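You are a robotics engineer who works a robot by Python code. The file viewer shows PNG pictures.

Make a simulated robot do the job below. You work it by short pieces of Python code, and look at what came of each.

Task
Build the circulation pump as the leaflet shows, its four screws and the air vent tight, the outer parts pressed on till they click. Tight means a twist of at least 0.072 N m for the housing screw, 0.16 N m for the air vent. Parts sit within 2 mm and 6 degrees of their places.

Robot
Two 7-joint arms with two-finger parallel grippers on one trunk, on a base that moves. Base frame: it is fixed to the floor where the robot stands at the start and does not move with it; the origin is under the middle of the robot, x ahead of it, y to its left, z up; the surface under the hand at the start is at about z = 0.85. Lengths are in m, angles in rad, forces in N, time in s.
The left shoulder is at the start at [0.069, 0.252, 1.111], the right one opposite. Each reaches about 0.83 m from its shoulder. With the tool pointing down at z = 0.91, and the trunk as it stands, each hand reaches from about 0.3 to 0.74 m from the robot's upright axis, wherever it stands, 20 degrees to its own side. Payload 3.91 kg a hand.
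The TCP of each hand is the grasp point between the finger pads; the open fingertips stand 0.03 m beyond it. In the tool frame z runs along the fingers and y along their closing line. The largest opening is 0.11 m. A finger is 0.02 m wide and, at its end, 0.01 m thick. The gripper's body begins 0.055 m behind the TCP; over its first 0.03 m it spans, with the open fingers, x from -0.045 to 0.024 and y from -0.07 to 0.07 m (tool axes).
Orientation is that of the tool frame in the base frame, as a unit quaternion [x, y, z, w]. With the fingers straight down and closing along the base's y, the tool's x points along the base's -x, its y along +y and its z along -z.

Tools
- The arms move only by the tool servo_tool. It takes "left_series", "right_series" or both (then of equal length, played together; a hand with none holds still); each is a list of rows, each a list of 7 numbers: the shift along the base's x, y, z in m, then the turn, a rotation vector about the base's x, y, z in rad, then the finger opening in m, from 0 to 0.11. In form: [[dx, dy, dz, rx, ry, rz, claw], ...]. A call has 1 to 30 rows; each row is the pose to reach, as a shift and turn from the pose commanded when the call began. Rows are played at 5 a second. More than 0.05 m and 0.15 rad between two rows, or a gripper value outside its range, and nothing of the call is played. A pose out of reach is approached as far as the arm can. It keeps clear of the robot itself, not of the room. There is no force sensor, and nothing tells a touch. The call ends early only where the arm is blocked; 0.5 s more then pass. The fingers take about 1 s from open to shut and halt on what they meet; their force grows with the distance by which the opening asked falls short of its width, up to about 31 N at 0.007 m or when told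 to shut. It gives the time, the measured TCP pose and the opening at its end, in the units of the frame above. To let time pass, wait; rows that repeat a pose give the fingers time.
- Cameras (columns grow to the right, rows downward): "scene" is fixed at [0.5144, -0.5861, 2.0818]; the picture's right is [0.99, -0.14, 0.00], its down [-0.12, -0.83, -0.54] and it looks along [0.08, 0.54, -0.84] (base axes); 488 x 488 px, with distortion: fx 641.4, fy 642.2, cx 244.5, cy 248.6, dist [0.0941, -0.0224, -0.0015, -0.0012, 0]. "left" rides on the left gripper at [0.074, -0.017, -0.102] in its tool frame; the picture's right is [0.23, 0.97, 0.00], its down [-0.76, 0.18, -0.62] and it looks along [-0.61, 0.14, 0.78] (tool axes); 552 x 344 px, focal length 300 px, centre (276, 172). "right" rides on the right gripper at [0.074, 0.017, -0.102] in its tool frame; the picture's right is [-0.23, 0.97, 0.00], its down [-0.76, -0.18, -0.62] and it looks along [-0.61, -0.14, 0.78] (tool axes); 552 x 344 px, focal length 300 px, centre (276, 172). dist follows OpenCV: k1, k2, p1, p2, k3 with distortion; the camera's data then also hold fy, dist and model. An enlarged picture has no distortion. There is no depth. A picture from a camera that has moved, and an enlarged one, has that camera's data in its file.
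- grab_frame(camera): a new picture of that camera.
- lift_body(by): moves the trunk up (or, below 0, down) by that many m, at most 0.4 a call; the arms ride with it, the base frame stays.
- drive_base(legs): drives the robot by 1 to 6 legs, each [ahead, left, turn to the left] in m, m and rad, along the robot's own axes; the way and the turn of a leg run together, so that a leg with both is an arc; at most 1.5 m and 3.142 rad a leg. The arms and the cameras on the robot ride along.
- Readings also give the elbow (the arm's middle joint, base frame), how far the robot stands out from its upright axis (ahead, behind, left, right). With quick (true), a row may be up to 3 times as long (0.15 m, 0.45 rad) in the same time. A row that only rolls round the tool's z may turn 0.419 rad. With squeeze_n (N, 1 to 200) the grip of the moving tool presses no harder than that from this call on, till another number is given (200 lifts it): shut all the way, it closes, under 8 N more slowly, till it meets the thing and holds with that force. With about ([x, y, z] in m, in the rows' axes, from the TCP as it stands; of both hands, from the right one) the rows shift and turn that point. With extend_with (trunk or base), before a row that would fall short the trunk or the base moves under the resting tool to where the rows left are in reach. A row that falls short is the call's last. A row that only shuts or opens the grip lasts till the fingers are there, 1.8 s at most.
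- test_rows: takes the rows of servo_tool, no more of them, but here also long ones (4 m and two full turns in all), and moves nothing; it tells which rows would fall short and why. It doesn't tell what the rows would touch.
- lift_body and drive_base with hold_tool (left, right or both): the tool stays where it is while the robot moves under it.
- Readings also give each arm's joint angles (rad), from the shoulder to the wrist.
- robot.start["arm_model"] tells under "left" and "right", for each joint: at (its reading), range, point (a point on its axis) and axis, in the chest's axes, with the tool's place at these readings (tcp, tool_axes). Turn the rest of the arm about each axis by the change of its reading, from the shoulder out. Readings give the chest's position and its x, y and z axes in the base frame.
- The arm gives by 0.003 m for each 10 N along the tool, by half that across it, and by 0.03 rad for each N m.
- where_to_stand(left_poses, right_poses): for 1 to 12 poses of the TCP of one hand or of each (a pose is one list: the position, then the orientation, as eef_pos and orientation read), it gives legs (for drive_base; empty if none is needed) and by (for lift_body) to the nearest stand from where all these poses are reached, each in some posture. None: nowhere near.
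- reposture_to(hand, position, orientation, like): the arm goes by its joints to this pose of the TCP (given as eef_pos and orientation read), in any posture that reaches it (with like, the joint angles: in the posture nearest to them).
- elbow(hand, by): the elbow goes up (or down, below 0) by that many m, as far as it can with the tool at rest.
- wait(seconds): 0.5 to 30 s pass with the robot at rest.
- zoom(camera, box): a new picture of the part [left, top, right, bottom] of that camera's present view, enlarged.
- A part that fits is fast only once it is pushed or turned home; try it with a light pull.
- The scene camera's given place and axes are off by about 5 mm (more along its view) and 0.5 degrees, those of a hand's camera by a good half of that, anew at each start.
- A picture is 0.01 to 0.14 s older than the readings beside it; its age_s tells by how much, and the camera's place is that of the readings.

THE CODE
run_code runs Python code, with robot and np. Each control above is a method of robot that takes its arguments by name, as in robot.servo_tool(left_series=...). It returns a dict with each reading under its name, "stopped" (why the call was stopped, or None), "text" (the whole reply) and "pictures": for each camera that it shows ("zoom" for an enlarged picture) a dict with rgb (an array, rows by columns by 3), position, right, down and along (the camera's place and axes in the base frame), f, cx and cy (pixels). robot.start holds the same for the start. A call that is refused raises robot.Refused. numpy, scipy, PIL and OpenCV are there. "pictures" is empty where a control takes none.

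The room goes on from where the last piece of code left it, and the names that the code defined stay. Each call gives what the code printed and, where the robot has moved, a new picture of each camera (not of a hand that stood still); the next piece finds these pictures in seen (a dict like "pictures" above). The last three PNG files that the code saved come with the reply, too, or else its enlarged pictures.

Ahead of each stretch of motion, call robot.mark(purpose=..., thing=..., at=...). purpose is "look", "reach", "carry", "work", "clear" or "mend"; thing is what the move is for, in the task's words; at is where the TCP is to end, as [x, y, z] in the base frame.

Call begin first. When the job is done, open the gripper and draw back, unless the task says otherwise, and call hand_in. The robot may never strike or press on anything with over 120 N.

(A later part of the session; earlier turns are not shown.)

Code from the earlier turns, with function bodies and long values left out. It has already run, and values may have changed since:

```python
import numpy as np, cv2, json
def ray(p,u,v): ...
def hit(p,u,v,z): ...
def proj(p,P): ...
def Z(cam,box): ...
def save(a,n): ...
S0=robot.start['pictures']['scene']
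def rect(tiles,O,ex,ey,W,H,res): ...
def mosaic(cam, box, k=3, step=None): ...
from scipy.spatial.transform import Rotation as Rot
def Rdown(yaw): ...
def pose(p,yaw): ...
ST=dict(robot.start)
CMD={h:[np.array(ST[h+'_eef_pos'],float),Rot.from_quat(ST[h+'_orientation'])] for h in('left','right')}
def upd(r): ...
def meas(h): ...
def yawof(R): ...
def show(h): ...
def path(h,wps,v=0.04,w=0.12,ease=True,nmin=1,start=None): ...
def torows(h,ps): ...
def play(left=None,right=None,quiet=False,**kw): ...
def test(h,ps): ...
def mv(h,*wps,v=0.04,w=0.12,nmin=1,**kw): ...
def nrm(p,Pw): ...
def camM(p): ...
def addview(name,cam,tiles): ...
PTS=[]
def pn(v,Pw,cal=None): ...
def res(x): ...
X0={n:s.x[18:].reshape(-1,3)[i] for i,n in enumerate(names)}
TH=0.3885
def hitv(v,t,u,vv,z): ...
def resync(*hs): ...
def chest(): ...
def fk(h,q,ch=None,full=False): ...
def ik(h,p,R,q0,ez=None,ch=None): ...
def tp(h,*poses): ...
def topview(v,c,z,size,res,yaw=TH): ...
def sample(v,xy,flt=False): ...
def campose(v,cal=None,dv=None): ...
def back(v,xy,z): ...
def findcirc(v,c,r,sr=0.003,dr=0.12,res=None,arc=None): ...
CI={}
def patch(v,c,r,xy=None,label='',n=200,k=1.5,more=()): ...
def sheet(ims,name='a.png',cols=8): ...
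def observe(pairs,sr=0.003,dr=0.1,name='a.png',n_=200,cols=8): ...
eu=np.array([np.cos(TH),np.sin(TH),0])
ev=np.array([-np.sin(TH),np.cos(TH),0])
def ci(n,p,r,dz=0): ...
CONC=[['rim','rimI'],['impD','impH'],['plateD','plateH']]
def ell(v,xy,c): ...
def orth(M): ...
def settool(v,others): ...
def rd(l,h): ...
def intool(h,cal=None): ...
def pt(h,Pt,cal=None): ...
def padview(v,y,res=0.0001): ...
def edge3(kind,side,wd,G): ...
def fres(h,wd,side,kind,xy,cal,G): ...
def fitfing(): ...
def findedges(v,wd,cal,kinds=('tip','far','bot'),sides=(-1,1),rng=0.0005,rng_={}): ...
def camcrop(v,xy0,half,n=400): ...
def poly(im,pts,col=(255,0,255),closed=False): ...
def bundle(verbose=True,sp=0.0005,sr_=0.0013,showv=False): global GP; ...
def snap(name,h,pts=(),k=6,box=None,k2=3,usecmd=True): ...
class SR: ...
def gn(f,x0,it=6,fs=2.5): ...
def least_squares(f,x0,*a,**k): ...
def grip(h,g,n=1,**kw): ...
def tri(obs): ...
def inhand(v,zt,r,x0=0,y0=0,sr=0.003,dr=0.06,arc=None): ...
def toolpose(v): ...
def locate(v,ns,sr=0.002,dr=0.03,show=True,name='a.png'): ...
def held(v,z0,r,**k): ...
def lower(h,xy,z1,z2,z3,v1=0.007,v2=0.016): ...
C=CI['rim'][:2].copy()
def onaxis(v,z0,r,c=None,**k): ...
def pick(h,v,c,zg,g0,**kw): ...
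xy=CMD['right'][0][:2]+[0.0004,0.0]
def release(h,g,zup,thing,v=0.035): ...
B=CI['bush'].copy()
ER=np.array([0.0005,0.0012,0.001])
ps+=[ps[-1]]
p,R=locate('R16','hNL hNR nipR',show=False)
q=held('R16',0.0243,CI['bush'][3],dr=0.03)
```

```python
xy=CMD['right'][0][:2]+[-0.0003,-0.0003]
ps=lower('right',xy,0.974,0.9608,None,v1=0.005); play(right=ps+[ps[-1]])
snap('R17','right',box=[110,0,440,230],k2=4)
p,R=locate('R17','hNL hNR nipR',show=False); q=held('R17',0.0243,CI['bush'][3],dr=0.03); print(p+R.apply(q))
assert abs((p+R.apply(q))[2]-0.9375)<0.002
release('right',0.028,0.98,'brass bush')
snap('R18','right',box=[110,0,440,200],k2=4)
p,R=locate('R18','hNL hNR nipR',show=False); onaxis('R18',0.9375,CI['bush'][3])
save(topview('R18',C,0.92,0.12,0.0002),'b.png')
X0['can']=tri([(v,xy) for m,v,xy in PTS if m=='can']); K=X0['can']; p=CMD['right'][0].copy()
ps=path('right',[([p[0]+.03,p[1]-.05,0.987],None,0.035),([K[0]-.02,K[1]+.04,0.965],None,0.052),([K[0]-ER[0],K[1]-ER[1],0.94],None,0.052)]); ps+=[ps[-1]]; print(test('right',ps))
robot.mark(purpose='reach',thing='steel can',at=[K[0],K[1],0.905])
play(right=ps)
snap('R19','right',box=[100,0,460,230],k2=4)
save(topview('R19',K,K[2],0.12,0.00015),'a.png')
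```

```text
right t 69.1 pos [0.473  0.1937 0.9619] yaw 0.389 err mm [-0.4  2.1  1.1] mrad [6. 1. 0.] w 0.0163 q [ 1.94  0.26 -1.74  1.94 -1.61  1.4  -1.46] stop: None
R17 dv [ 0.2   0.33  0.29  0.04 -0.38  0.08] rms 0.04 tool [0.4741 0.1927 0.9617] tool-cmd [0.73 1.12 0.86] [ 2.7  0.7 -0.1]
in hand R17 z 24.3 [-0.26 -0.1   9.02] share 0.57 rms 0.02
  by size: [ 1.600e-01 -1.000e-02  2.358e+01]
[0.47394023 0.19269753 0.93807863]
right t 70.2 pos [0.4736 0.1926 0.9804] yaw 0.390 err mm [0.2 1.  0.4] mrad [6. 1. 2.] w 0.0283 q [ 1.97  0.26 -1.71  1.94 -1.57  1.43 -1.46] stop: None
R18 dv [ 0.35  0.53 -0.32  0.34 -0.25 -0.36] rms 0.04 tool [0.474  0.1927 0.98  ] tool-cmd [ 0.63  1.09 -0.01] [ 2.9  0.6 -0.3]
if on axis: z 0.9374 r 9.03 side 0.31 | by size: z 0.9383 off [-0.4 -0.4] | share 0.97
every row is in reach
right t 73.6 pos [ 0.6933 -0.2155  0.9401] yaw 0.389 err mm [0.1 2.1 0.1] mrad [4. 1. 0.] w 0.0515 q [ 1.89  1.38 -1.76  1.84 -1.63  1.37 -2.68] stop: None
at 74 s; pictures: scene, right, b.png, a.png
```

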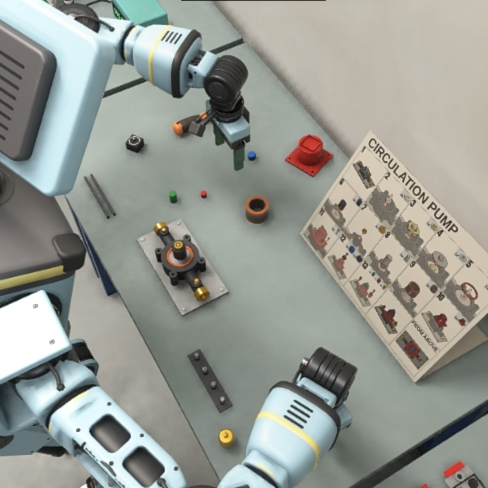

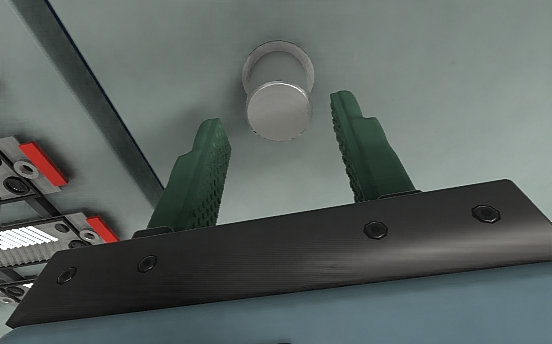

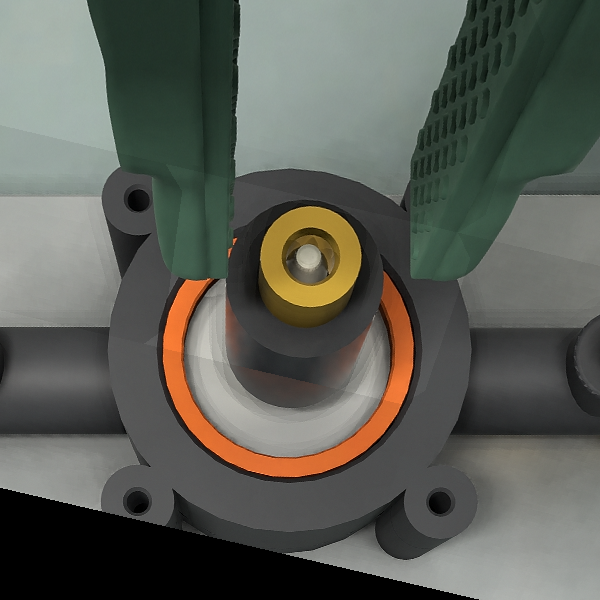

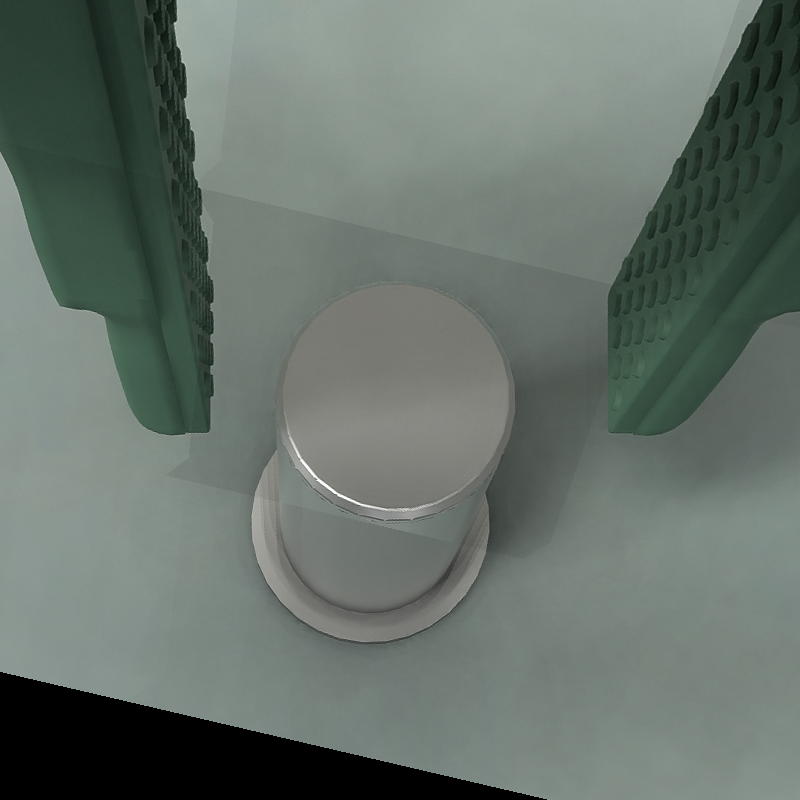

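```python
CI['can']=np.r_[K,.0169]; ci('canF',[K[0],K[1],0.8515],.0236); CONC.append(['can','canF'])
observe(dict(can='R19',canF='R19 S R0 R2'),sr=0.002,dr=0.03,n_=300)
bundle(['can','canF']); print(toolpose('R19')[0]-CMD['right'][0])
```

```text
can R19 [0.06 0.67] r 16.98 rms 0.05 share 0.81
canF R19 [-0.47  0.49] r 23.71 rms 0.06 share 0.66
canF S [-0.37  0.19] r 23.65 rms 0.05 share 0.72
canF R0 [-0.46  0.21] r 23.59 rms 0.11 share 0.53
canF R2 [-0.35  0.2 ] r 23.64 rms 0.06 share 0.65
cost 24.2 n 223 G [ 9.15  1.26 29.44  0.74]
scene [ 1.8 -5.2 -0.1  4.4 -6.5  3.1] sd [1.8 2.  1.2 1.4 1.2 0.6]
left [-1.6  1.3 -5.   5.1 -5.  -1.6] sd [0.2 0.3 0.3 1.4 1.3 0.5]
right [-0.6  1.9 -1.2  0.8 -0.5  0.5] sd [0.2 0.3 0.3 1.5 1.2 0.5]
can [ 693.22 -216.05  900.33   16.8 ] sd [0.4 0.3 0.6 0.1]
canF [ 693.22 -216.05  851.65   23.65] sd [0.4 0.3 0.7 0.1]
[0.00013797 0.00075334 0.0001495 ]
at 74 s; pictures: a.png
```

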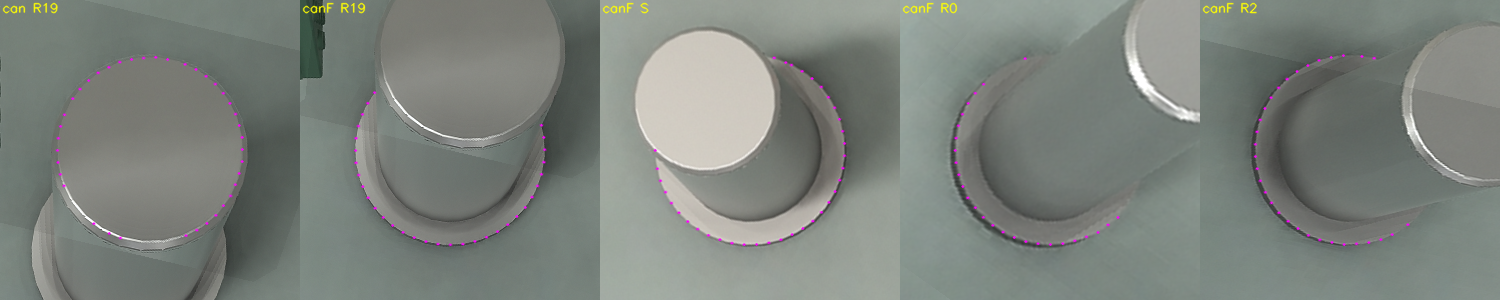

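```python
robot.mark(purpose='reach',thing='steel can',at=[K[0],K[1],0.91])
pick('right','R19',CI['can'],0.91,0.048)
assert 0.033<ST['right_width']<0.037
p=CMD['right'][0]; ER=np.array([0.0005,0.0011,0.0003])
ps=path('right',[([p[0]-.003,p[1],0.94],),([p[0]-.03,p[1]+.06,0.985],),([C[0]+.03,C[1]-.06,1.011],),([C[0]-ER[0],C[1]-ER[1],1.008],)],v=0.04); ps+=[ps[-1]]
robot.mark(purpose='carry',thing='steel can',at=[*C,0.951])
play(right=ps)
snap('R20','right',box=[100,0,460,230],k2=5)
save(topview('R20',C,0.92,0.16,0.0002),'b.png')
p,R=locate('R20','hNL hNR nipR',show=False)
q=held('R20',0.0098,CI['can'][3],dr=0.02); qf=held('R20',0.0585,CI['canF'][3],dr=0.02)
print('off',(C-(p+R.apply(q))[:2])*1000,(C-(p+R.apply(qf))[:2])*1000)
```

```text
right t 75.4 pos [ 0.694  -0.2155  0.9093] yaw 0.389 err mm [ 0.9  1.3 -0.7] mrad [4. 3. 0.] w 0.0351 q [ 1.88  1.35 -1.84  1.81 -1.65  1.28 -2.67] stop: None
right t 78.6 pos [0.4738 0.1934 1.0065] yaw 0.387 err mm [ 0.1  1.4 -1.5] mrad [ 2.  2. -2.] w 0.0351 q [ 2.04  0.26 -1.69  1.94 -1.49  1.44 -1.47] stop: None
hNL skip
R20 dv [ 0.03  1.02  0.25  0.43 -0.19 -0.33] rms 0.05 tool [0.4742 0.1938 1.008 ] tool-cmd [0.52 1.78 0.02] [ 1.4  1.3 -1.5]
in hand R20 z 9.8 [-0.51 -0.14 16.85] share 0.60 rms 0.06
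  by size: [-0.31 -0.1   9.48]
in hand R20 z 58.5 [-0.17 -0.21 23.76] share 0.48 rms 0.06
  by size: [ 0.16 -0.13 57.76]
off [-0.32325395 -0.71622056] [ 0.15586084 -0.57025888]
at 79 s; pictures: scene, right, b.png
```

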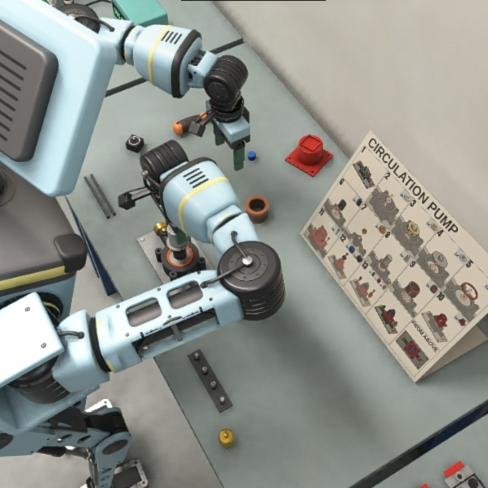

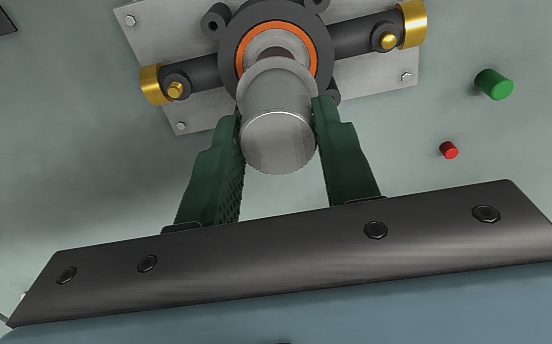

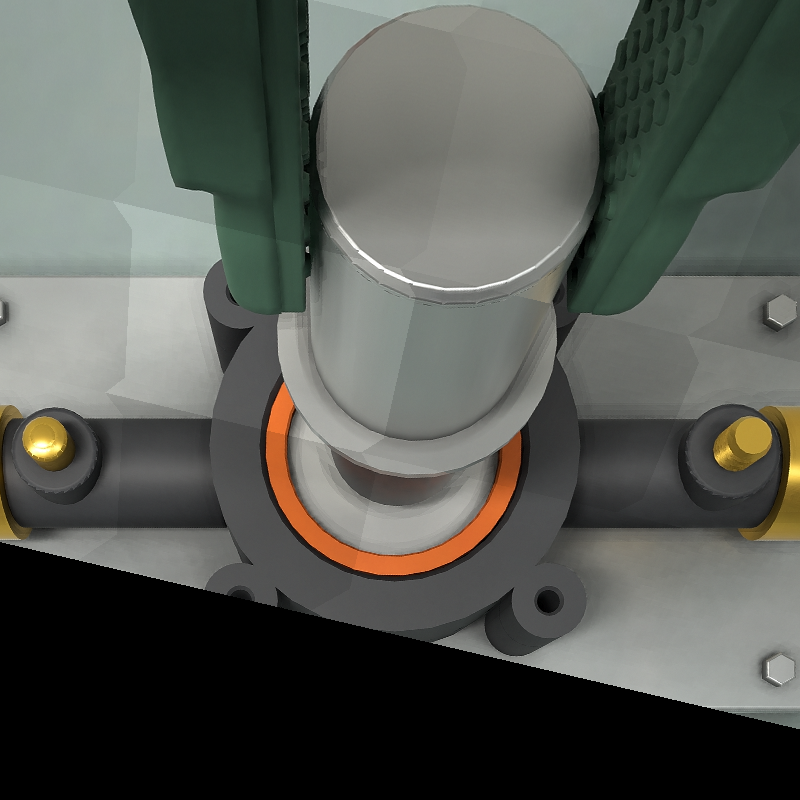

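```python
xy=CMD['right'][0][:2]+[-0.0001,-0.0005]
ps=path('right',[([*xy,1.002],),([*xy,0.958],)],v=0.012); play(right=ps+[ps[-1]])
snap('R21','right',box=[100,0,460,230],k2=5)
save(topview('R21',C,0.894,0.1,0.00014),'b.png')
p,R=locate('R21','hNL hNR nipR',show=False)
q=held('R21',0.0098,CI['can'][3],dr=0.02); qf=held('R21',0.0582,CI['canF'][3],dr=0.02)
print('off',(C-(p+R.apply(q))[:2])*1000,(C-(p+R.apply(qf))[:2])*1000,(p+R.apply(qf))[2])
```

```text
right t 80.2 pos [0.4752 0.1929 0.9586] yaw 0.387 err mm [1.6 1.4 0.6] mrad [ 2.  2. -2.] w 0.0351 q [ 1.95  0.26 -1.76  1.93 -1.6   1.39 -1.46] stop: None
R21 dv [ 0.29  0.66  0.27  0.32 -0.38 -0.74] rms 0.04 tool [0.4748 0.1925 0.9585] tool-cmd [1.23 1.01 0.48] [ 1.3  1.2 -1.5]
in hand R21 z 9.8 [-0.51 -0.12 16.85] share 0.59 rms 0.06
  by size: [-0.3  -0.07  9.47]
in hand R21 z 58.2 [-0.03 -0.22 23.68] share 0.54 rms 0.06
  by size: [ 0.07 -0.2  57.96]
off [-0.91968936  0.53033103] [-0.56558279  0.72727397] 0.9005118846646255
at 80 s; pictures: scene, right, b.png
```

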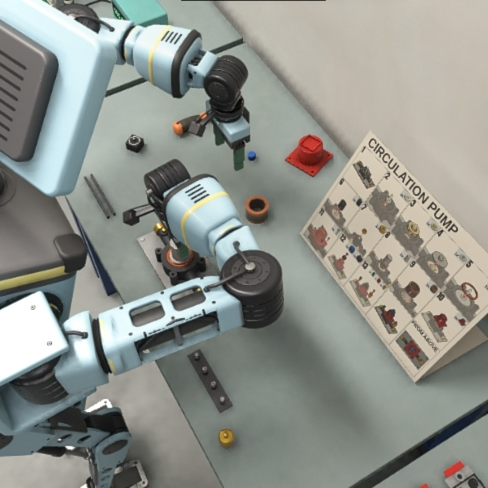

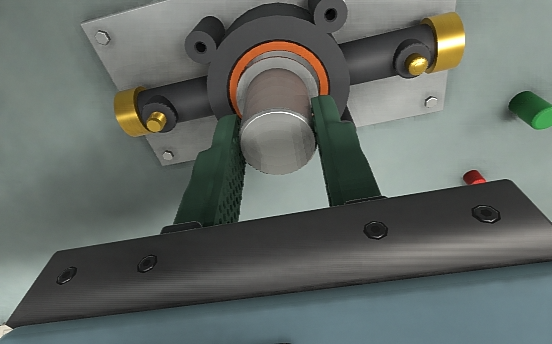

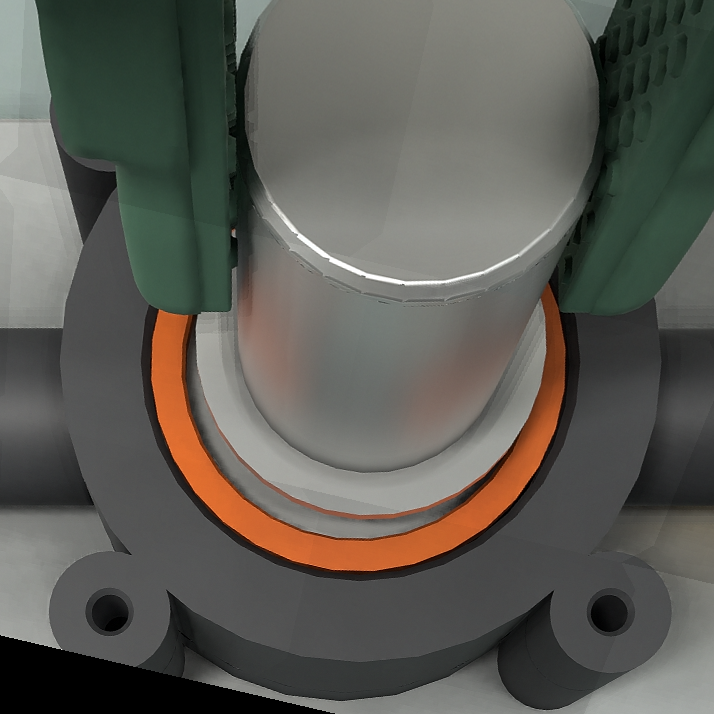

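```python
xy=CMD['right'][0][:2]+[-0.0006,0.0008]
ps=lower('right',xy,0.9565,0.9497,None,v1=0.003); play(right=ps+[ps[-1]])
snap('R22','right',box=[100,0,460,230],k2=5)
save(topview('R22',C,0.893,0.1,0.00014),'b.png')
p,R=locate('R22','hNL hNR nipR',show=False)
q=held('R22',0.0098,CI['can'][3],dr=0.02); qf=held('R22',0.0582,CI['canF'][3],dr=0.02)
print('off',(C-(p+R.apply(q))[:2])*1000,(C-(p+R.apply(qf))[:2])*1000,(p+R.apply(qf))[2])
```

```text
right t 81.3 pos [0.473  0.1927 0.9512] yaw 0.387 err mm [0.  0.4 1.5] mrad [ 2.  2. -2.] w 0.0351 q [ 1.94  0.25 -1.77  1.93 -1.62  1.38 -1.46] stop: None
R22 dv [ 0.63  0.93  0.45  0.41 -0.44 -0.71] rms 0.04 tool [0.474  0.1936 0.951 ] tool-cmd [1.05 1.28 1.26] [ 1.3  1.  -1.7]
in hand R22 z 9.8 [-0.15 -0.11 16.85] share 0.51 rms 0.05
  by size: [ 0.05 -0.06  9.49]
in hand R22 z 58.2 [-0.04 -0.21 23.68] share 0.46 rms 0.06
  by size: [ 0.06 -0.19 57.97]
off [ 0.1838305  -0.41674312] [ 0.19965853 -0.36216475] 0.8929941510584735
at 81 s; pictures: scene, right, b.png
```

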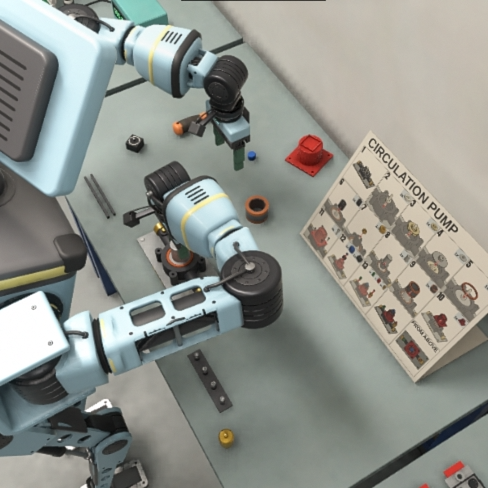

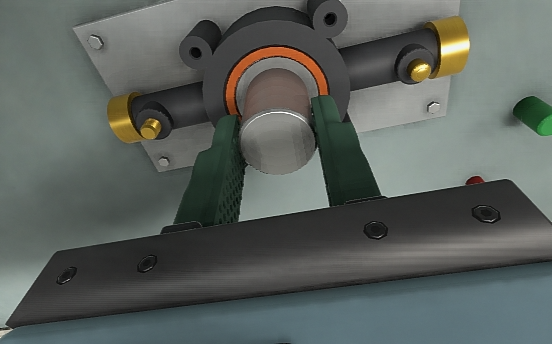

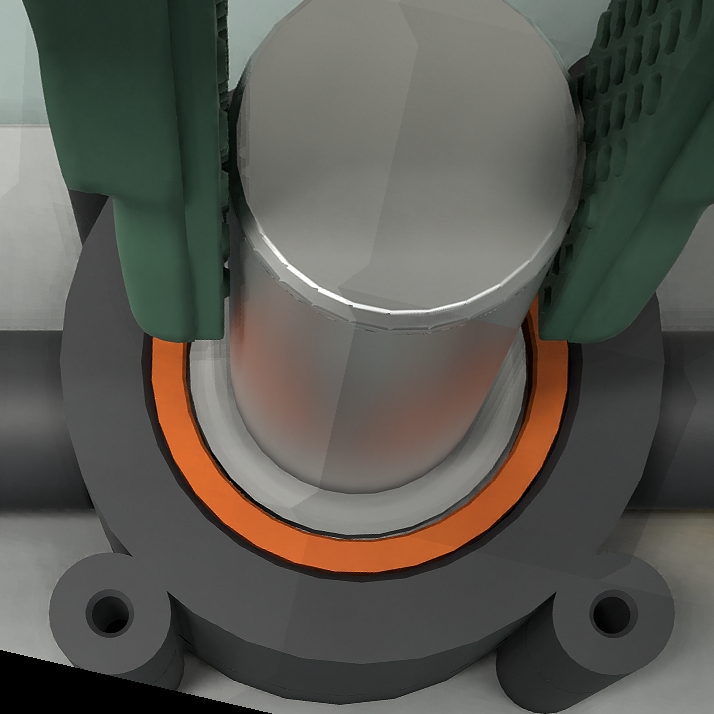

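```python
release('right',0.047,0.984,'steel can')
snap('R23','right',box=[110,0,440,200],k2=4)
p,R=locate('R23','hNL hNR nipR',show=False); onaxis('R23',0.9412,CI['can'][3],dr=0.02); onaxis('R23',0.8925,CI['canF'][3],dr=0.015)
save(topview('R23',C,0.893,0.12,0.0002),'b.png')
St=CI['stator'].copy(); p=CMD['right'][0].copy(); EL=np.array([0.0003,0.0005,0.0005])
pr=path('right',[([p[0]+.015,p[1]-.05,0.992],None,0.04),([0.525,-0.07,0.98],None,0.022)]); print(test('right',pr))
pl=path('left',[([St[0]-EL[0],St[1]-EL[1],0.93],None,0.072)],nmin=len(pr)); print(test('left',pl+[(np.r_[St[:2],0.895],CMD['left'][1],0.07)]))
robot.mark(purpose='reach',thing='stator',at=[St[0],St[1],0.897])
play(left=pl+[pl[-1]],right=pr)
snap('L14','left',box=[100,0,460,230],k2=4); snap('R24','right',box=[100,0,460,160],k2=6)
observe(dict(stator='L14'),sr=0.003,dr=0.02,n_=400)
bundle(['stator']); print(toolpose('L14')[0]-CMD['left'][0])
save(cv2.resize(Z('scene',[0,200,288,488])['rgb'],None,fx=2,fy=2),'c.png')
```

```text
right t 82.4 pos [0.4737 0.1921 0.9842] yaw 0.390 err mm [ 0.7 -0.2  0.2] mrad [3. 5. 2.] w 0.0472 q [ 1.99  0.26 -1.72  1.94 -1.55  1.42 -1.46] stop: None
R23 dv [-0.24  0.87  0.08  0.41 -0.08 -1.12] rms 0.05 tool [0.4737 0.1933 0.9842] tool-cmd [0.7  1.   0.23] [ 1.6  1.9 -0.9]
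if on axis: z 0.9414 r 16.81 side 0.51 | by size: z 0.9415 off [-0.1  0.5] | share 0.89
if on axis: z 0.8927 r 23.71 side 0.43 | by size: z 0.8931 off [-0.3  0.4] | share 0.55
every row is in reach
every row is in reach
left t 84.8 pos [0.6635 0.3117 0.9315] yaw 0.389 err mm [0.2 1.  1.5] mrad [-3.  4.  0.] w 0.0716 q [ 1.84  0.08 -1.75  0.96  1.63 -1.39  0.87] stop: None
right t 84.8 pos [ 0.5268 -0.0694  0.9796] yaw 0.392 err mm [ 1.8  0.6 -0.4] mrad [3. 5. 4.] w 0.0222 q [ 2.02  1.17 -1.83  2.43 -1.65  1.44 -1.88] stop: None
stator L14 [0.23 0.24] r 27.13 rms 0.07 share 0.99
cost 24.4 n 226 G [ 9.15  1.25 29.44  0.74]
scene [ 1.7 -5.2 -0.2  4.5 -6.5  3.1] sd [1.7 2.  1.2 1.4 1.2 0.6]
left [-1.6  1.3 -5.   5.  -5.  -1.6] sd [0.2 0.3 0.3 1.4 1.2 0.5]
right [-0.6  1.9 -1.2  0.7 -0.4  0.6] sd [0.2 0.3 0.3 1.5 1.2 0.5]
stator [663.66 311.21 887.25  27.08] sd [0.3 0.3 0.6 0.1]
[0.0003103  0.00012883 0.00058822]
at 85 s; pictures: scene, right, left, b.png, a.png, c.png
```

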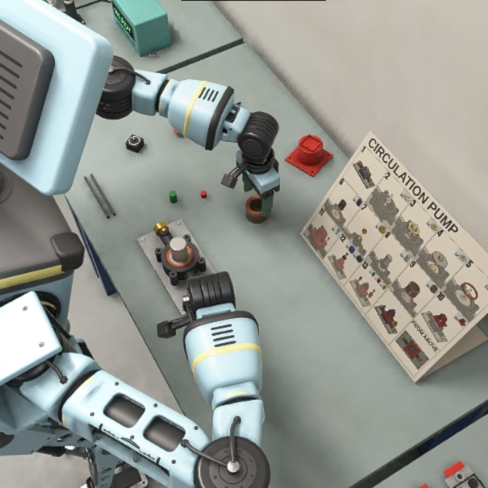

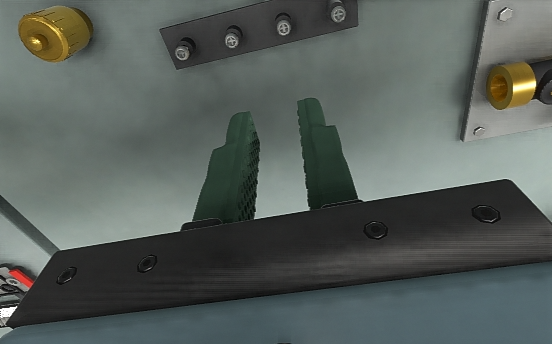

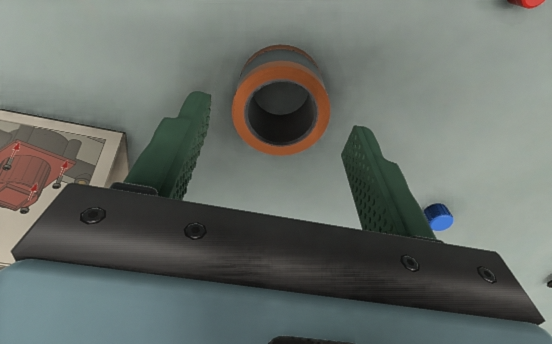

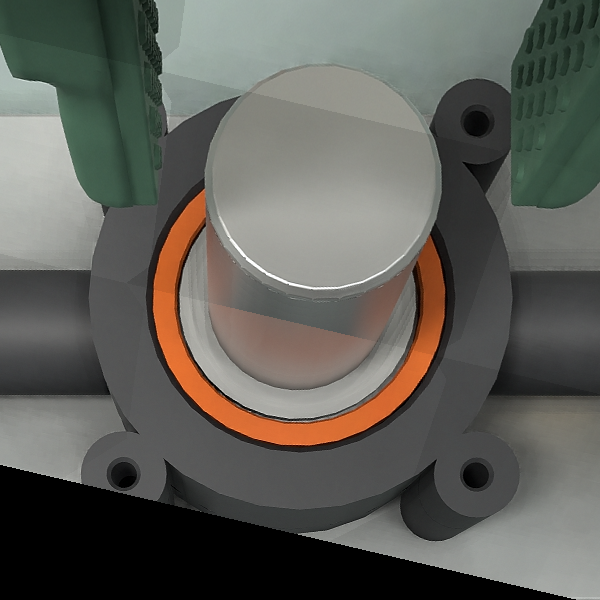

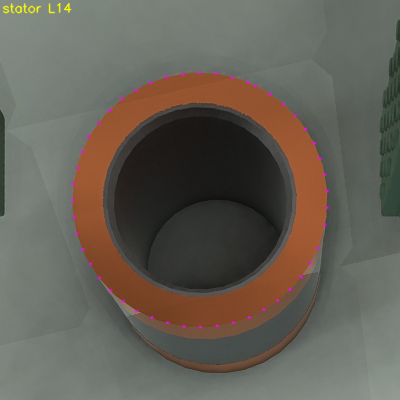

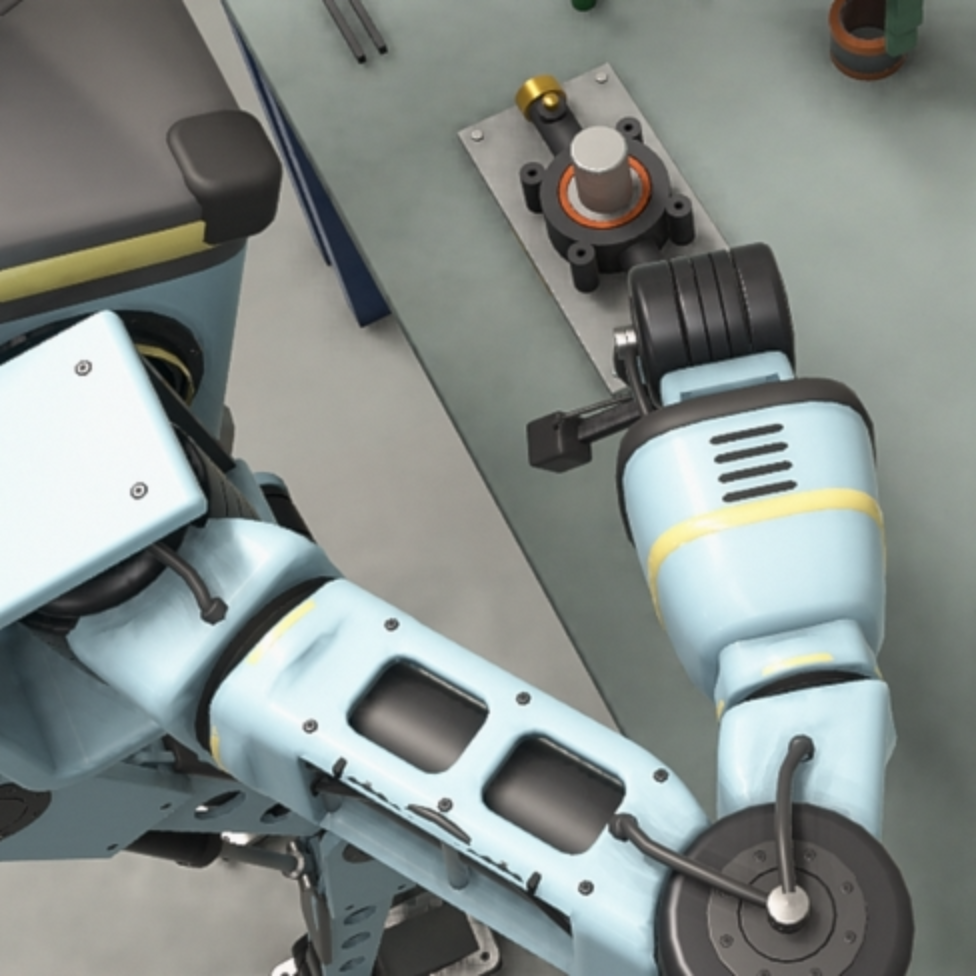

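```python
robot.mark(purpose='reach',thing='stator',at=[St[0],St[1],0.897])
pick('left','L14',CI['stator'],0.897,0.068)
assert 0.05<ST['left_width']<0.056
p=CMD['left'][0]; Cc=C+[-0.0001,0.0004]
ps=path('left',[([p[0]-.003,p[1],0.93],),([p[0]-.05,p[1]-.03,0.98],),([C[0]+.05,C[1]+.03,1.002],),([Cc[0]-EL[0],Cc[1]-EL[1],0.999],)],v=0.04); ps+=[ps[-1]]
robot.mark(purpose='carry',thing='stator',at=[*C,0.942])
play(left=ps)
snap('L15','left',box=[100,0,480,230],k2=5)
save(topview('L15',C,0.92,0.16,0.0002),'b.png')
p,R=locate('L15','hNL hNR nipR',show=False)
q=held('L15',0.0103,CI['stator'][3],dr=0.02)
print('off',(Cc-(p+R.apply(q))[:2])*1000)
```

```text
left t 86.9 pos [0.6639 0.311  0.8957] yaw 0.389 err mm [ 0.6 -0.1 -1.3] mrad [-5.  3.  0.] w 0.0532 q [ 1.82  0.06 -1.79  0.93  1.63 -1.33  0.86] stop: None
left t 88.9 pos [0.4741 0.1914 0.9977] yaw 0.387 err mm [ 0.3 -1.6 -1.3] mrad [-2. -0. -2.] w 0.0532 q [ 2.04  0.24 -1.73  1.93  1.64 -1.41  1.67] stop: None
hNR skip
L15 dv [ 0.78  0.27  0.49  0.14 -0.53  0.22] rms 0.04 tool [0.4748 0.1931 0.9993] tool-cmd [1.06 0.16 0.26] [ 0.  -0.8  0.1]
in hand L15 z 10.3 [ 0.12  0.19 27.26] share 0.90 rms 0.08
  by size: [0.61 0.07 9.53]
off [-0.1732065   0.50762996]
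at 89 s; pictures: scene, left, b.png
```

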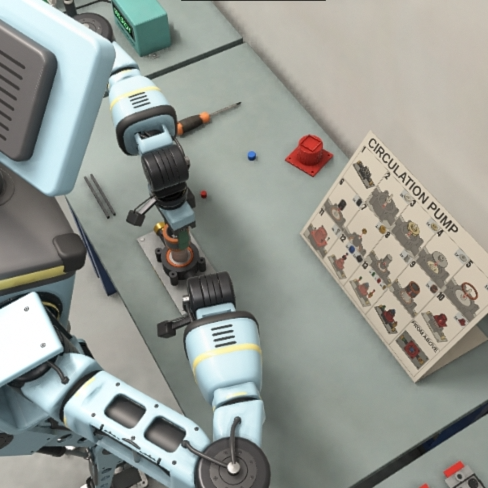

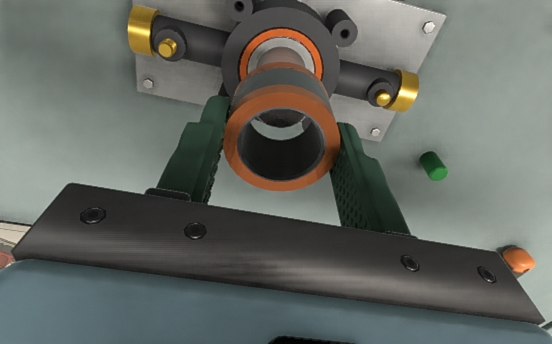

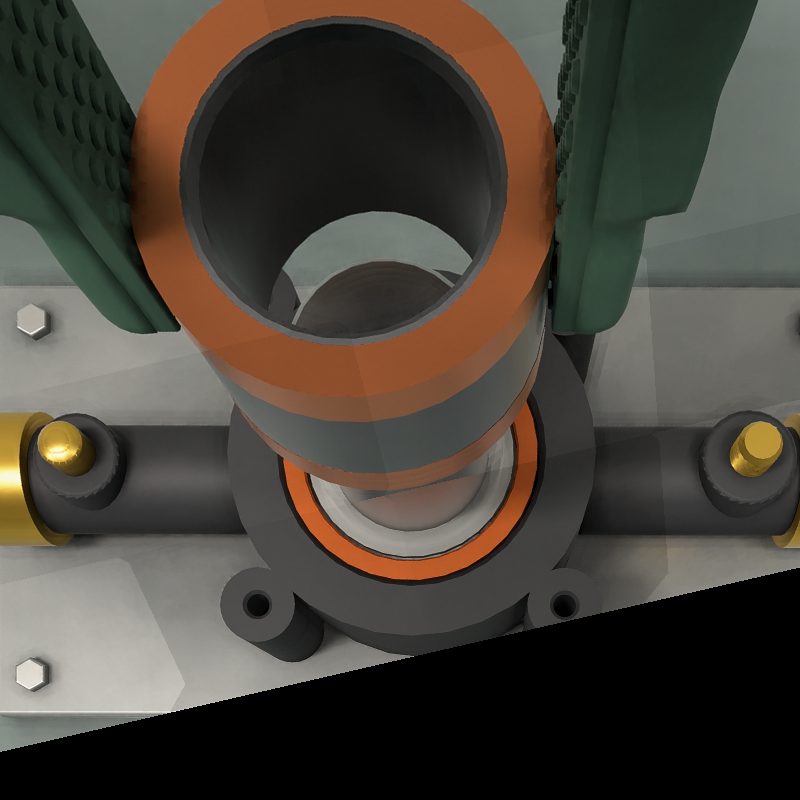

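```python
xy=CMD['left'][0][:2]+[-0.0003,0.0004]
ps=lower('left',xy,0.994,0.978,0.9408,v1=0.006,v2=0.014); play(left=ps+[ps[-1]])
snap('L16','left',box=[100,0,480,230],k2=4)
p,R=locate('L16','hNL hNR nipR',show=False); q=held('L16',0.0103,CI['stator'][3],dr=0.02); print(p+R.apply(q))
save(topview('L16',C,0.91,0.14,0.0002),'b.png')
# housing from the scene camera
zh=Z('scene',[280,125,340,185]); save(cv2.resize(zh['rgb'],None,fx=2,fy=2,interpolation=cv2.INTER_CUBIC),'a.png')
```

```text
left t 90.8 pos [0.4732 0.195  0.941 ] yaw 0.387 err mm [-0.3  1.6  0.2] mrad [ 0.  0. -2.] w 0.0532 q [ 1.96  0.22 -1.82  1.91  1.53 -1.33  1.68] stop: None
L16 dv [ 0.31 -0.11  0.67 -0.25 -0.54 -0.21] rms 0.04 tool [0.4741 0.194  0.9422] tool-cmd [0.64 0.61 1.39] [-0.7 -0.7 -0.5]
in hand L16 z 10.3 [ 0.14  0.19 27.26] share 0.89 rms 0.07
  by size: [0.65 0.06 9.5 ]
[0.47348587 0.19379589 0.93268216]
at 91 s; pictures: scene, left, b.png, a.png
```

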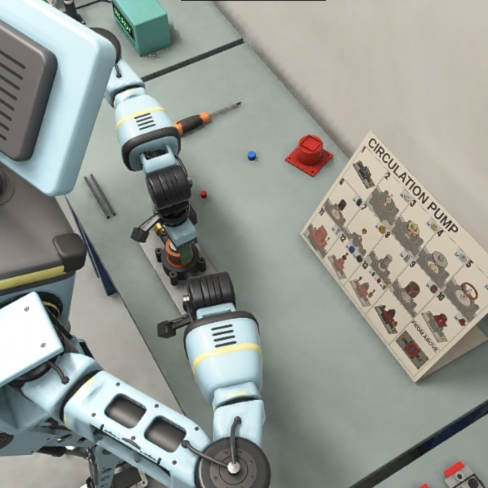

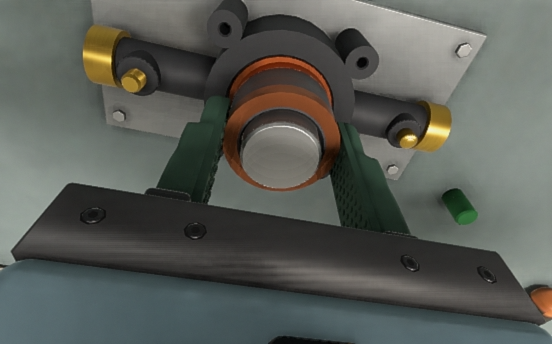

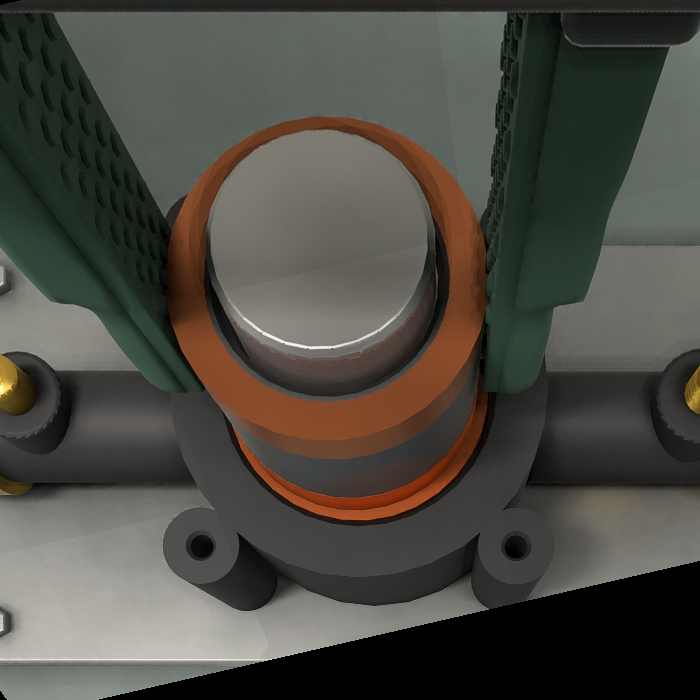

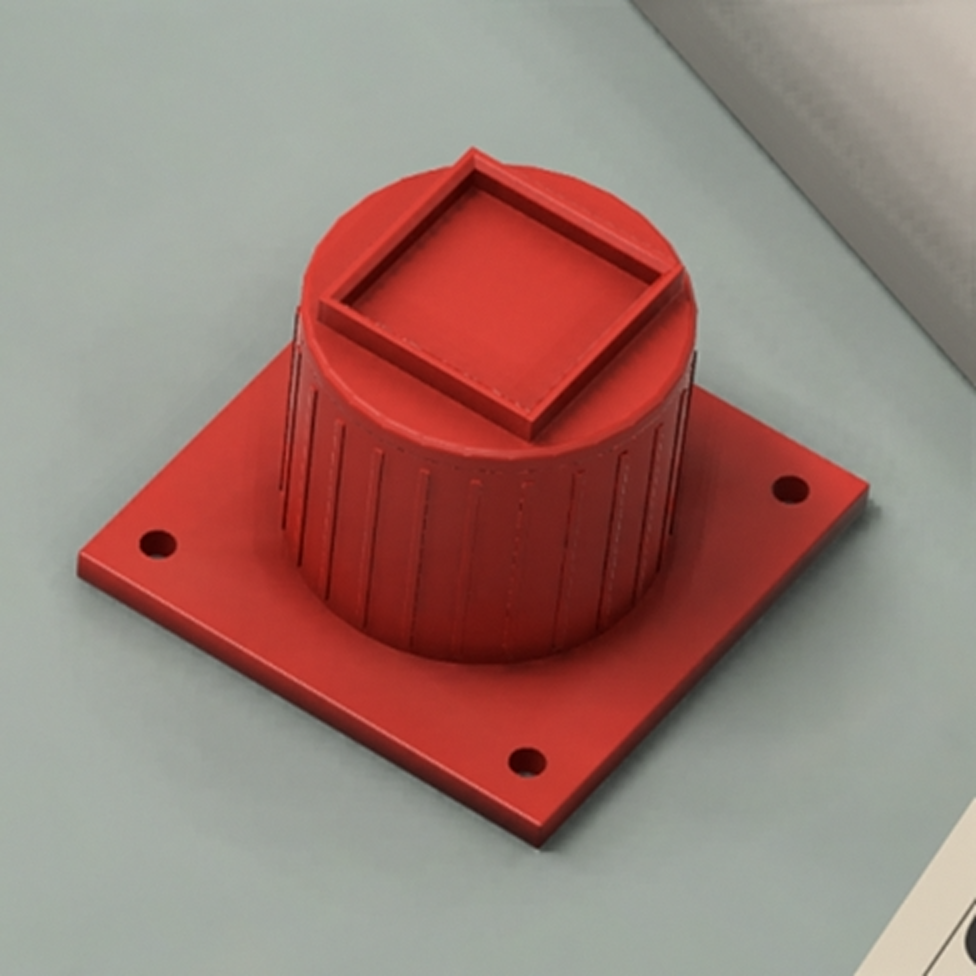

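```python
H3=[hitv('S',zh,u/2,v/2,0.8545) for u,v in[(158,544),(527,762),(790,489)]]
Hc=(H3[0]+H3[2])/2; print(H3,Hc,np.linalg.norm(H3[0]-H3[1]),np.linalg.norm(H3[2]-H3[1]))
d=H3[2]-H3[1]; yawH=np.arctan2(d[1],d[0]); print('yaw',yawH,yawH-TH)
o=campose('S')[0]; t=hitv('S',zh,502/2,283/2,0.9); dd=t-o; s=((Hc-o)[:2]@dd[:2])/(dd[:2]@dd[:2]); print('top of frame',o+s*dd)
for a in(0.08,0.1,0.12,0.14):
  for tilt in(0,):
    print(a,tp('left',(np.r_[Hc[:2],0.96]-a*eu,Rdown(TH)),(np.r_[Hc[:2],0.912]-a*eu,Rdown(TH)))[:230])
for n in('right_elbow','left_elbow','chest position','stands out'): print(n,ST[n])
print('table edge u',[ (hit(S0,u,v,0.85)+(np.array([-0.004,-0.013,0])))@eu for u,v in[(122,300),(222,487)]],'robot u',np.r_[ST['robot x, y, heading'][:2],0]@eu)
```

```text
[array([0.77096006, 0.46687333, 0.8545    ]), array([0.8187673 , 0.41566252, 0.8545    ]), array([0.86992559, 0.4636086 , 0.8545    ])] [0.82044283 0.46524097 0.8545    ] 0.07005768813310052 0.07011416652563776
yaw 0.7529971042350321 0.36449710423503207
top of frame [0.82051355 0.46522045 0.90729587]
0.08 left hand would fall short: row 1, 2 (row 1: the arm is stretched; short by 0.051 m and 0.0 rad; no clear posture reaches the last pose from here; it does with the base 0.1 m ahead and 0.0 to the left; with extend_with the robot l
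0.1 left hand would fall short: row 1, 2 (row 1: the arm is stretched; short by 0.028 m and 0.0 rad; the last pose is in reach with the trunk moved by -0.1 m; with extend_with the robot looks for a place from which the rows are in rea
0.12 left hand would fall short: row 1, 2 (row 1: the arm is stretched; short by 0.005 m and 0.0 rad; the last pose is in reach with the trunk moved by -0.05 m; with extend_with the robot looks for a place from which the rows are in re
0.14 every row is in reach
right_elbow [0.5242, -0.3771, 1.211]
left_elbow [0.3624, 0.4718, 1.208]
chest position [0.154, 0.0629, 1.2059]
stands out [0.442, 0.28, 0.36, 0.613]
table edge u [np.float64(0.3526888305202846), np.float64(0.3511762526392691)] robot u 0.14046910799545959
at 91 s; pictures: scene
```

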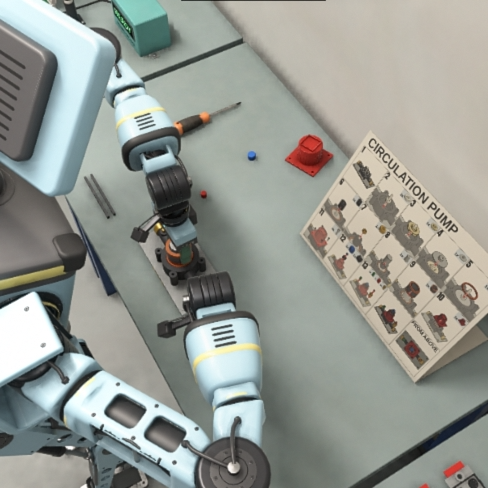

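```python
def onv(u,v_,voff,base,th):
    o,d=ray(S0,u,v_); e_u=np.array([np.cos(th),np.sin(th),0]); e_v=np.array([-np.sin(th),np.cos(th),0]); b=np.r_[base,0]
    t=(voff-(o-b)@e_v)/(d@e_v); q=o+t*d-b; return np.array([q@e_u,voff,q[2]]).round(3)
for vo in(0.08,0.12,0.16):
    print('left knee front (start)',onv(72,395,vo,[0,0],0),'thigh top mid',onv(30,372,vo,[0,0],0),'hip',onv(14,372,vo,[0,0],0),onv(5,340,vo,[0,0],0))
for vo in(-0.12,-0.16,-0.2):
    print('right knee (start)',onv(62,470,vo,[0,0],0),'hip',onv(12,465,vo,[0,0],0))
    print('right knee now',onv(130,440,vo,[.1289,.0559],.391),'thigh',onv(70,418,vo,[.1289,.0559],.391),'foot',onv(147,480,vo,[.1289,.0559],.391))
print('chest corner',onv(83,250,-0.13,[.1289,.0559],.391), 'chest front low',onv(65,325,-0.13,[.1289,.0559],.391))
save(cv2.resize(Z('scene',[0,300,188,488])['rgb'],None,fx=2,fy=2),'c.png')
for tilt in(0.2,0.3,0.45):
  for a in(0,0.04,0.07):
    R=Rot.from_rotvec(-tilt*ev)*Rdown(TH)
    print(tilt,a,tp('left',(np.r_[Hc[:2],0.96]-a*eu,R),(np.r_[Hc[:2],0.90]-a*eu,R))[:200])
```

```text
left knee front (start) [0.148 0.08  0.431] thigh top mid [0.089 0.08  0.611] hip [0.056 0.08  0.624] [0.086 0.08  0.793]
left knee front (start) [0.126 0.12  0.332] thigh top mid [0.064 0.12  0.523] hip [0.029 0.12  0.536] [0.061 0.12  0.716]
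left knee front (start) [0.104 0.16  0.233] thigh top mid [0.038 0.16  0.435] hip [0.001 0.16  0.449] [0.035 0.16  0.638]
right knee (start) [ 0.136 -0.12   0.468] hip [ 0.048 -0.12   0.567]
right knee now [ 0.108 -0.12   0.281] thigh [ 0.013 -0.12   0.619] foot [ 0.101 -0.12  -0.151]
right knee (start) [ 0.168 -0.16   0.606] hip [ 0.088 -0.16   0.697]
right knee now [ 0.109 -0.16   0.397] thigh [ 0.019 -0.16   0.713] foot [ 0.102 -0.16  -0.007]
right knee (start) [ 0.201 -0.2    0.745] hip [ 0.128 -0.2    0.827]
right knee now [ 0.109 -0.2    0.513] thigh [ 0.025 -0.2    0.808] foot [ 0.103 -0.2    0.137]
chest corner [ 0.173 -0.13   1.218] chest front low [ 0.096 -0.13   1.029]
0.2 0 left hand would fall short: row 1, 2 (row 1: the arm is stretched; short by 0.107 m and 0.052 rad; no clear posture reaches the last pose from here; it does with the base 0.1 m ahead and 0.0 to the le
0.2 0.04 left hand would fall short: row 1, 2 (row 1: the arm is stretched; short by 0.059 m and 0.017 rad; no clear posture reaches the last pose from here; it does with the base 0.1 m ahead and 0.0 to the le
0.2 0.07 left hand would fall short: row 1, 2 (row 1: the arm is stretched; short by 0.023 m and 0.017 rad; the last pose is in reach with the trunk moved by -0.05 m; with extend_with the robot looks for a pla
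0.3 0 left hand would fall short: row 1, 2 (row 1: the arm is stretched; short by 0.09 m and 0.07 rad; no clear posture reaches the last pose from here; it does with the base 0.1 m ahead and 0.0 to the left
0.3 0.04 left hand would fall short: row 1, 2 (row 1: the arm is stretched; short by 0.038 m and 0.035 rad; the last pose is in reach with the trunk moved by -0.1 m; with extend_with the robot looks for a plac
0.3 0.07 left hand would fall short: row 2 (row 2: the arm is stretched; short by 0.038 m and 0.0 rad; the last pose is in reach with the trunk moved by -0.05 m; with extend_with the robot looks for a place fr
0.45 0 left hand would fall short: row 1, 2 (row 1: the arm is stretched; short by 0.06 m and 0.07 rad; the last pose is in reach with the trunk moved by -0.2 m; with extend_with the robot looks for a place 
0.45 0.04 left hand would fall short: row 1, 2 (row 1: the arm is stretched; short by 0.005 m and 0.0 rad; the last pose is in reach with the trunk moved by -0.05 m; with extend_with the robot looks for a place
0.45 0.07 every row is in reach
at 91 s; pictures: scene, c.png
```

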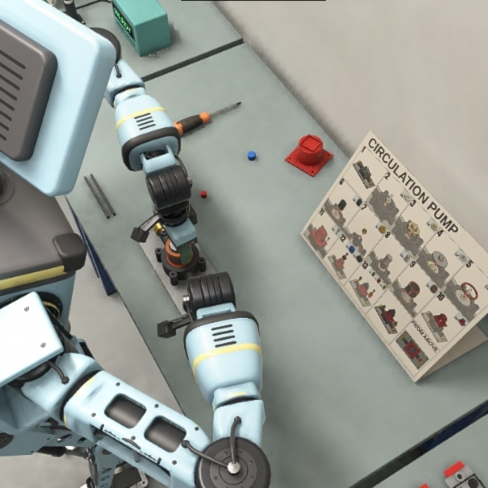

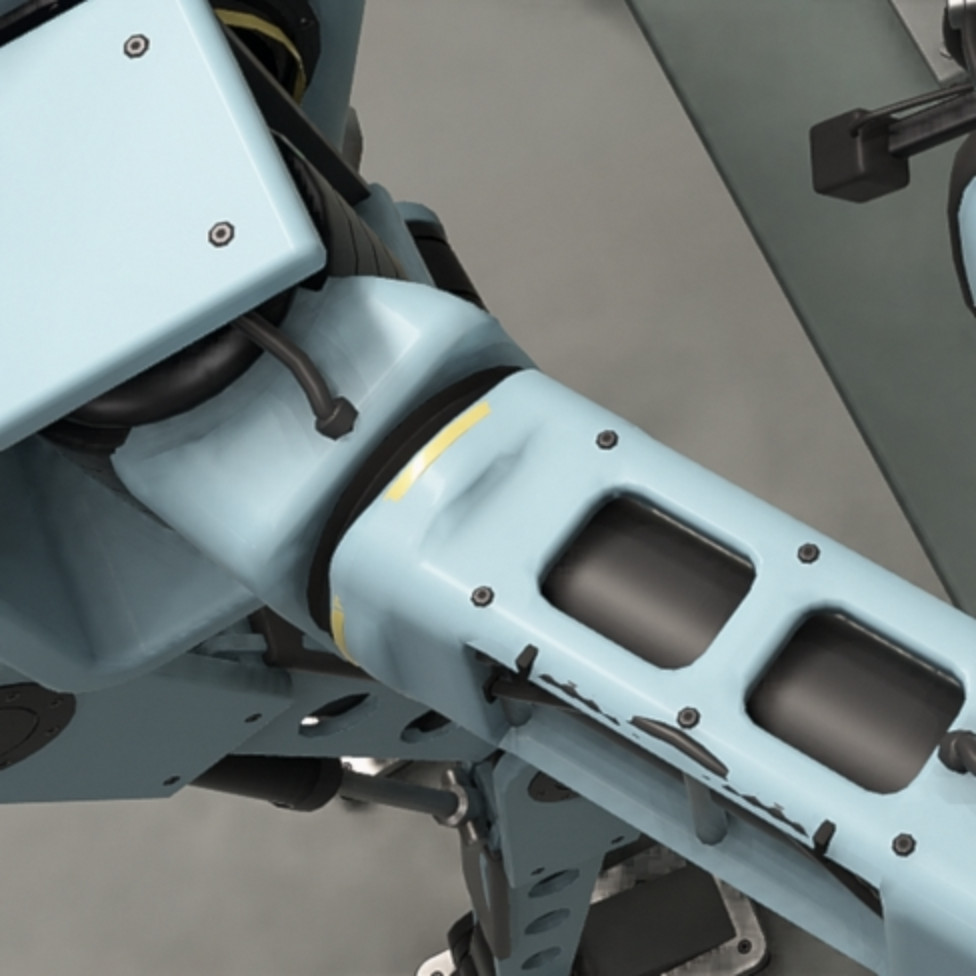

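```python
zb=Z('scene',[220,10,400,190]); save(cv2.resize(zb['rgb'],None,fx=2,fy=2),'a.png')
for u,v_ in[(487.8,339.4),(243,41),(300,103),(347,152),(415,382),(301,235)]:
    q=hit(S0,u,v_,0.85)+[-0.004,-0.013,0]; print(q@eu,q@ev)
print(Hc@eu,Hc@ev)
save(topview('L13',[0.85,0.45],0.85,0.6,0.0008),'b.png')
```

```text
0.9703861965681774 -0.5075638098195998
1.0016196804691575 0.5513056623388427
1.0094687705389067 0.26393653859403393
1.0183212393107028 0.0600127517963376
0.7825344772865828 -0.5061419934738292
0.7806755807040865 -0.09320914270742683
0.9355356025807667 0.11978616369773551
at 91 s; pictures: a.png, b.png
```

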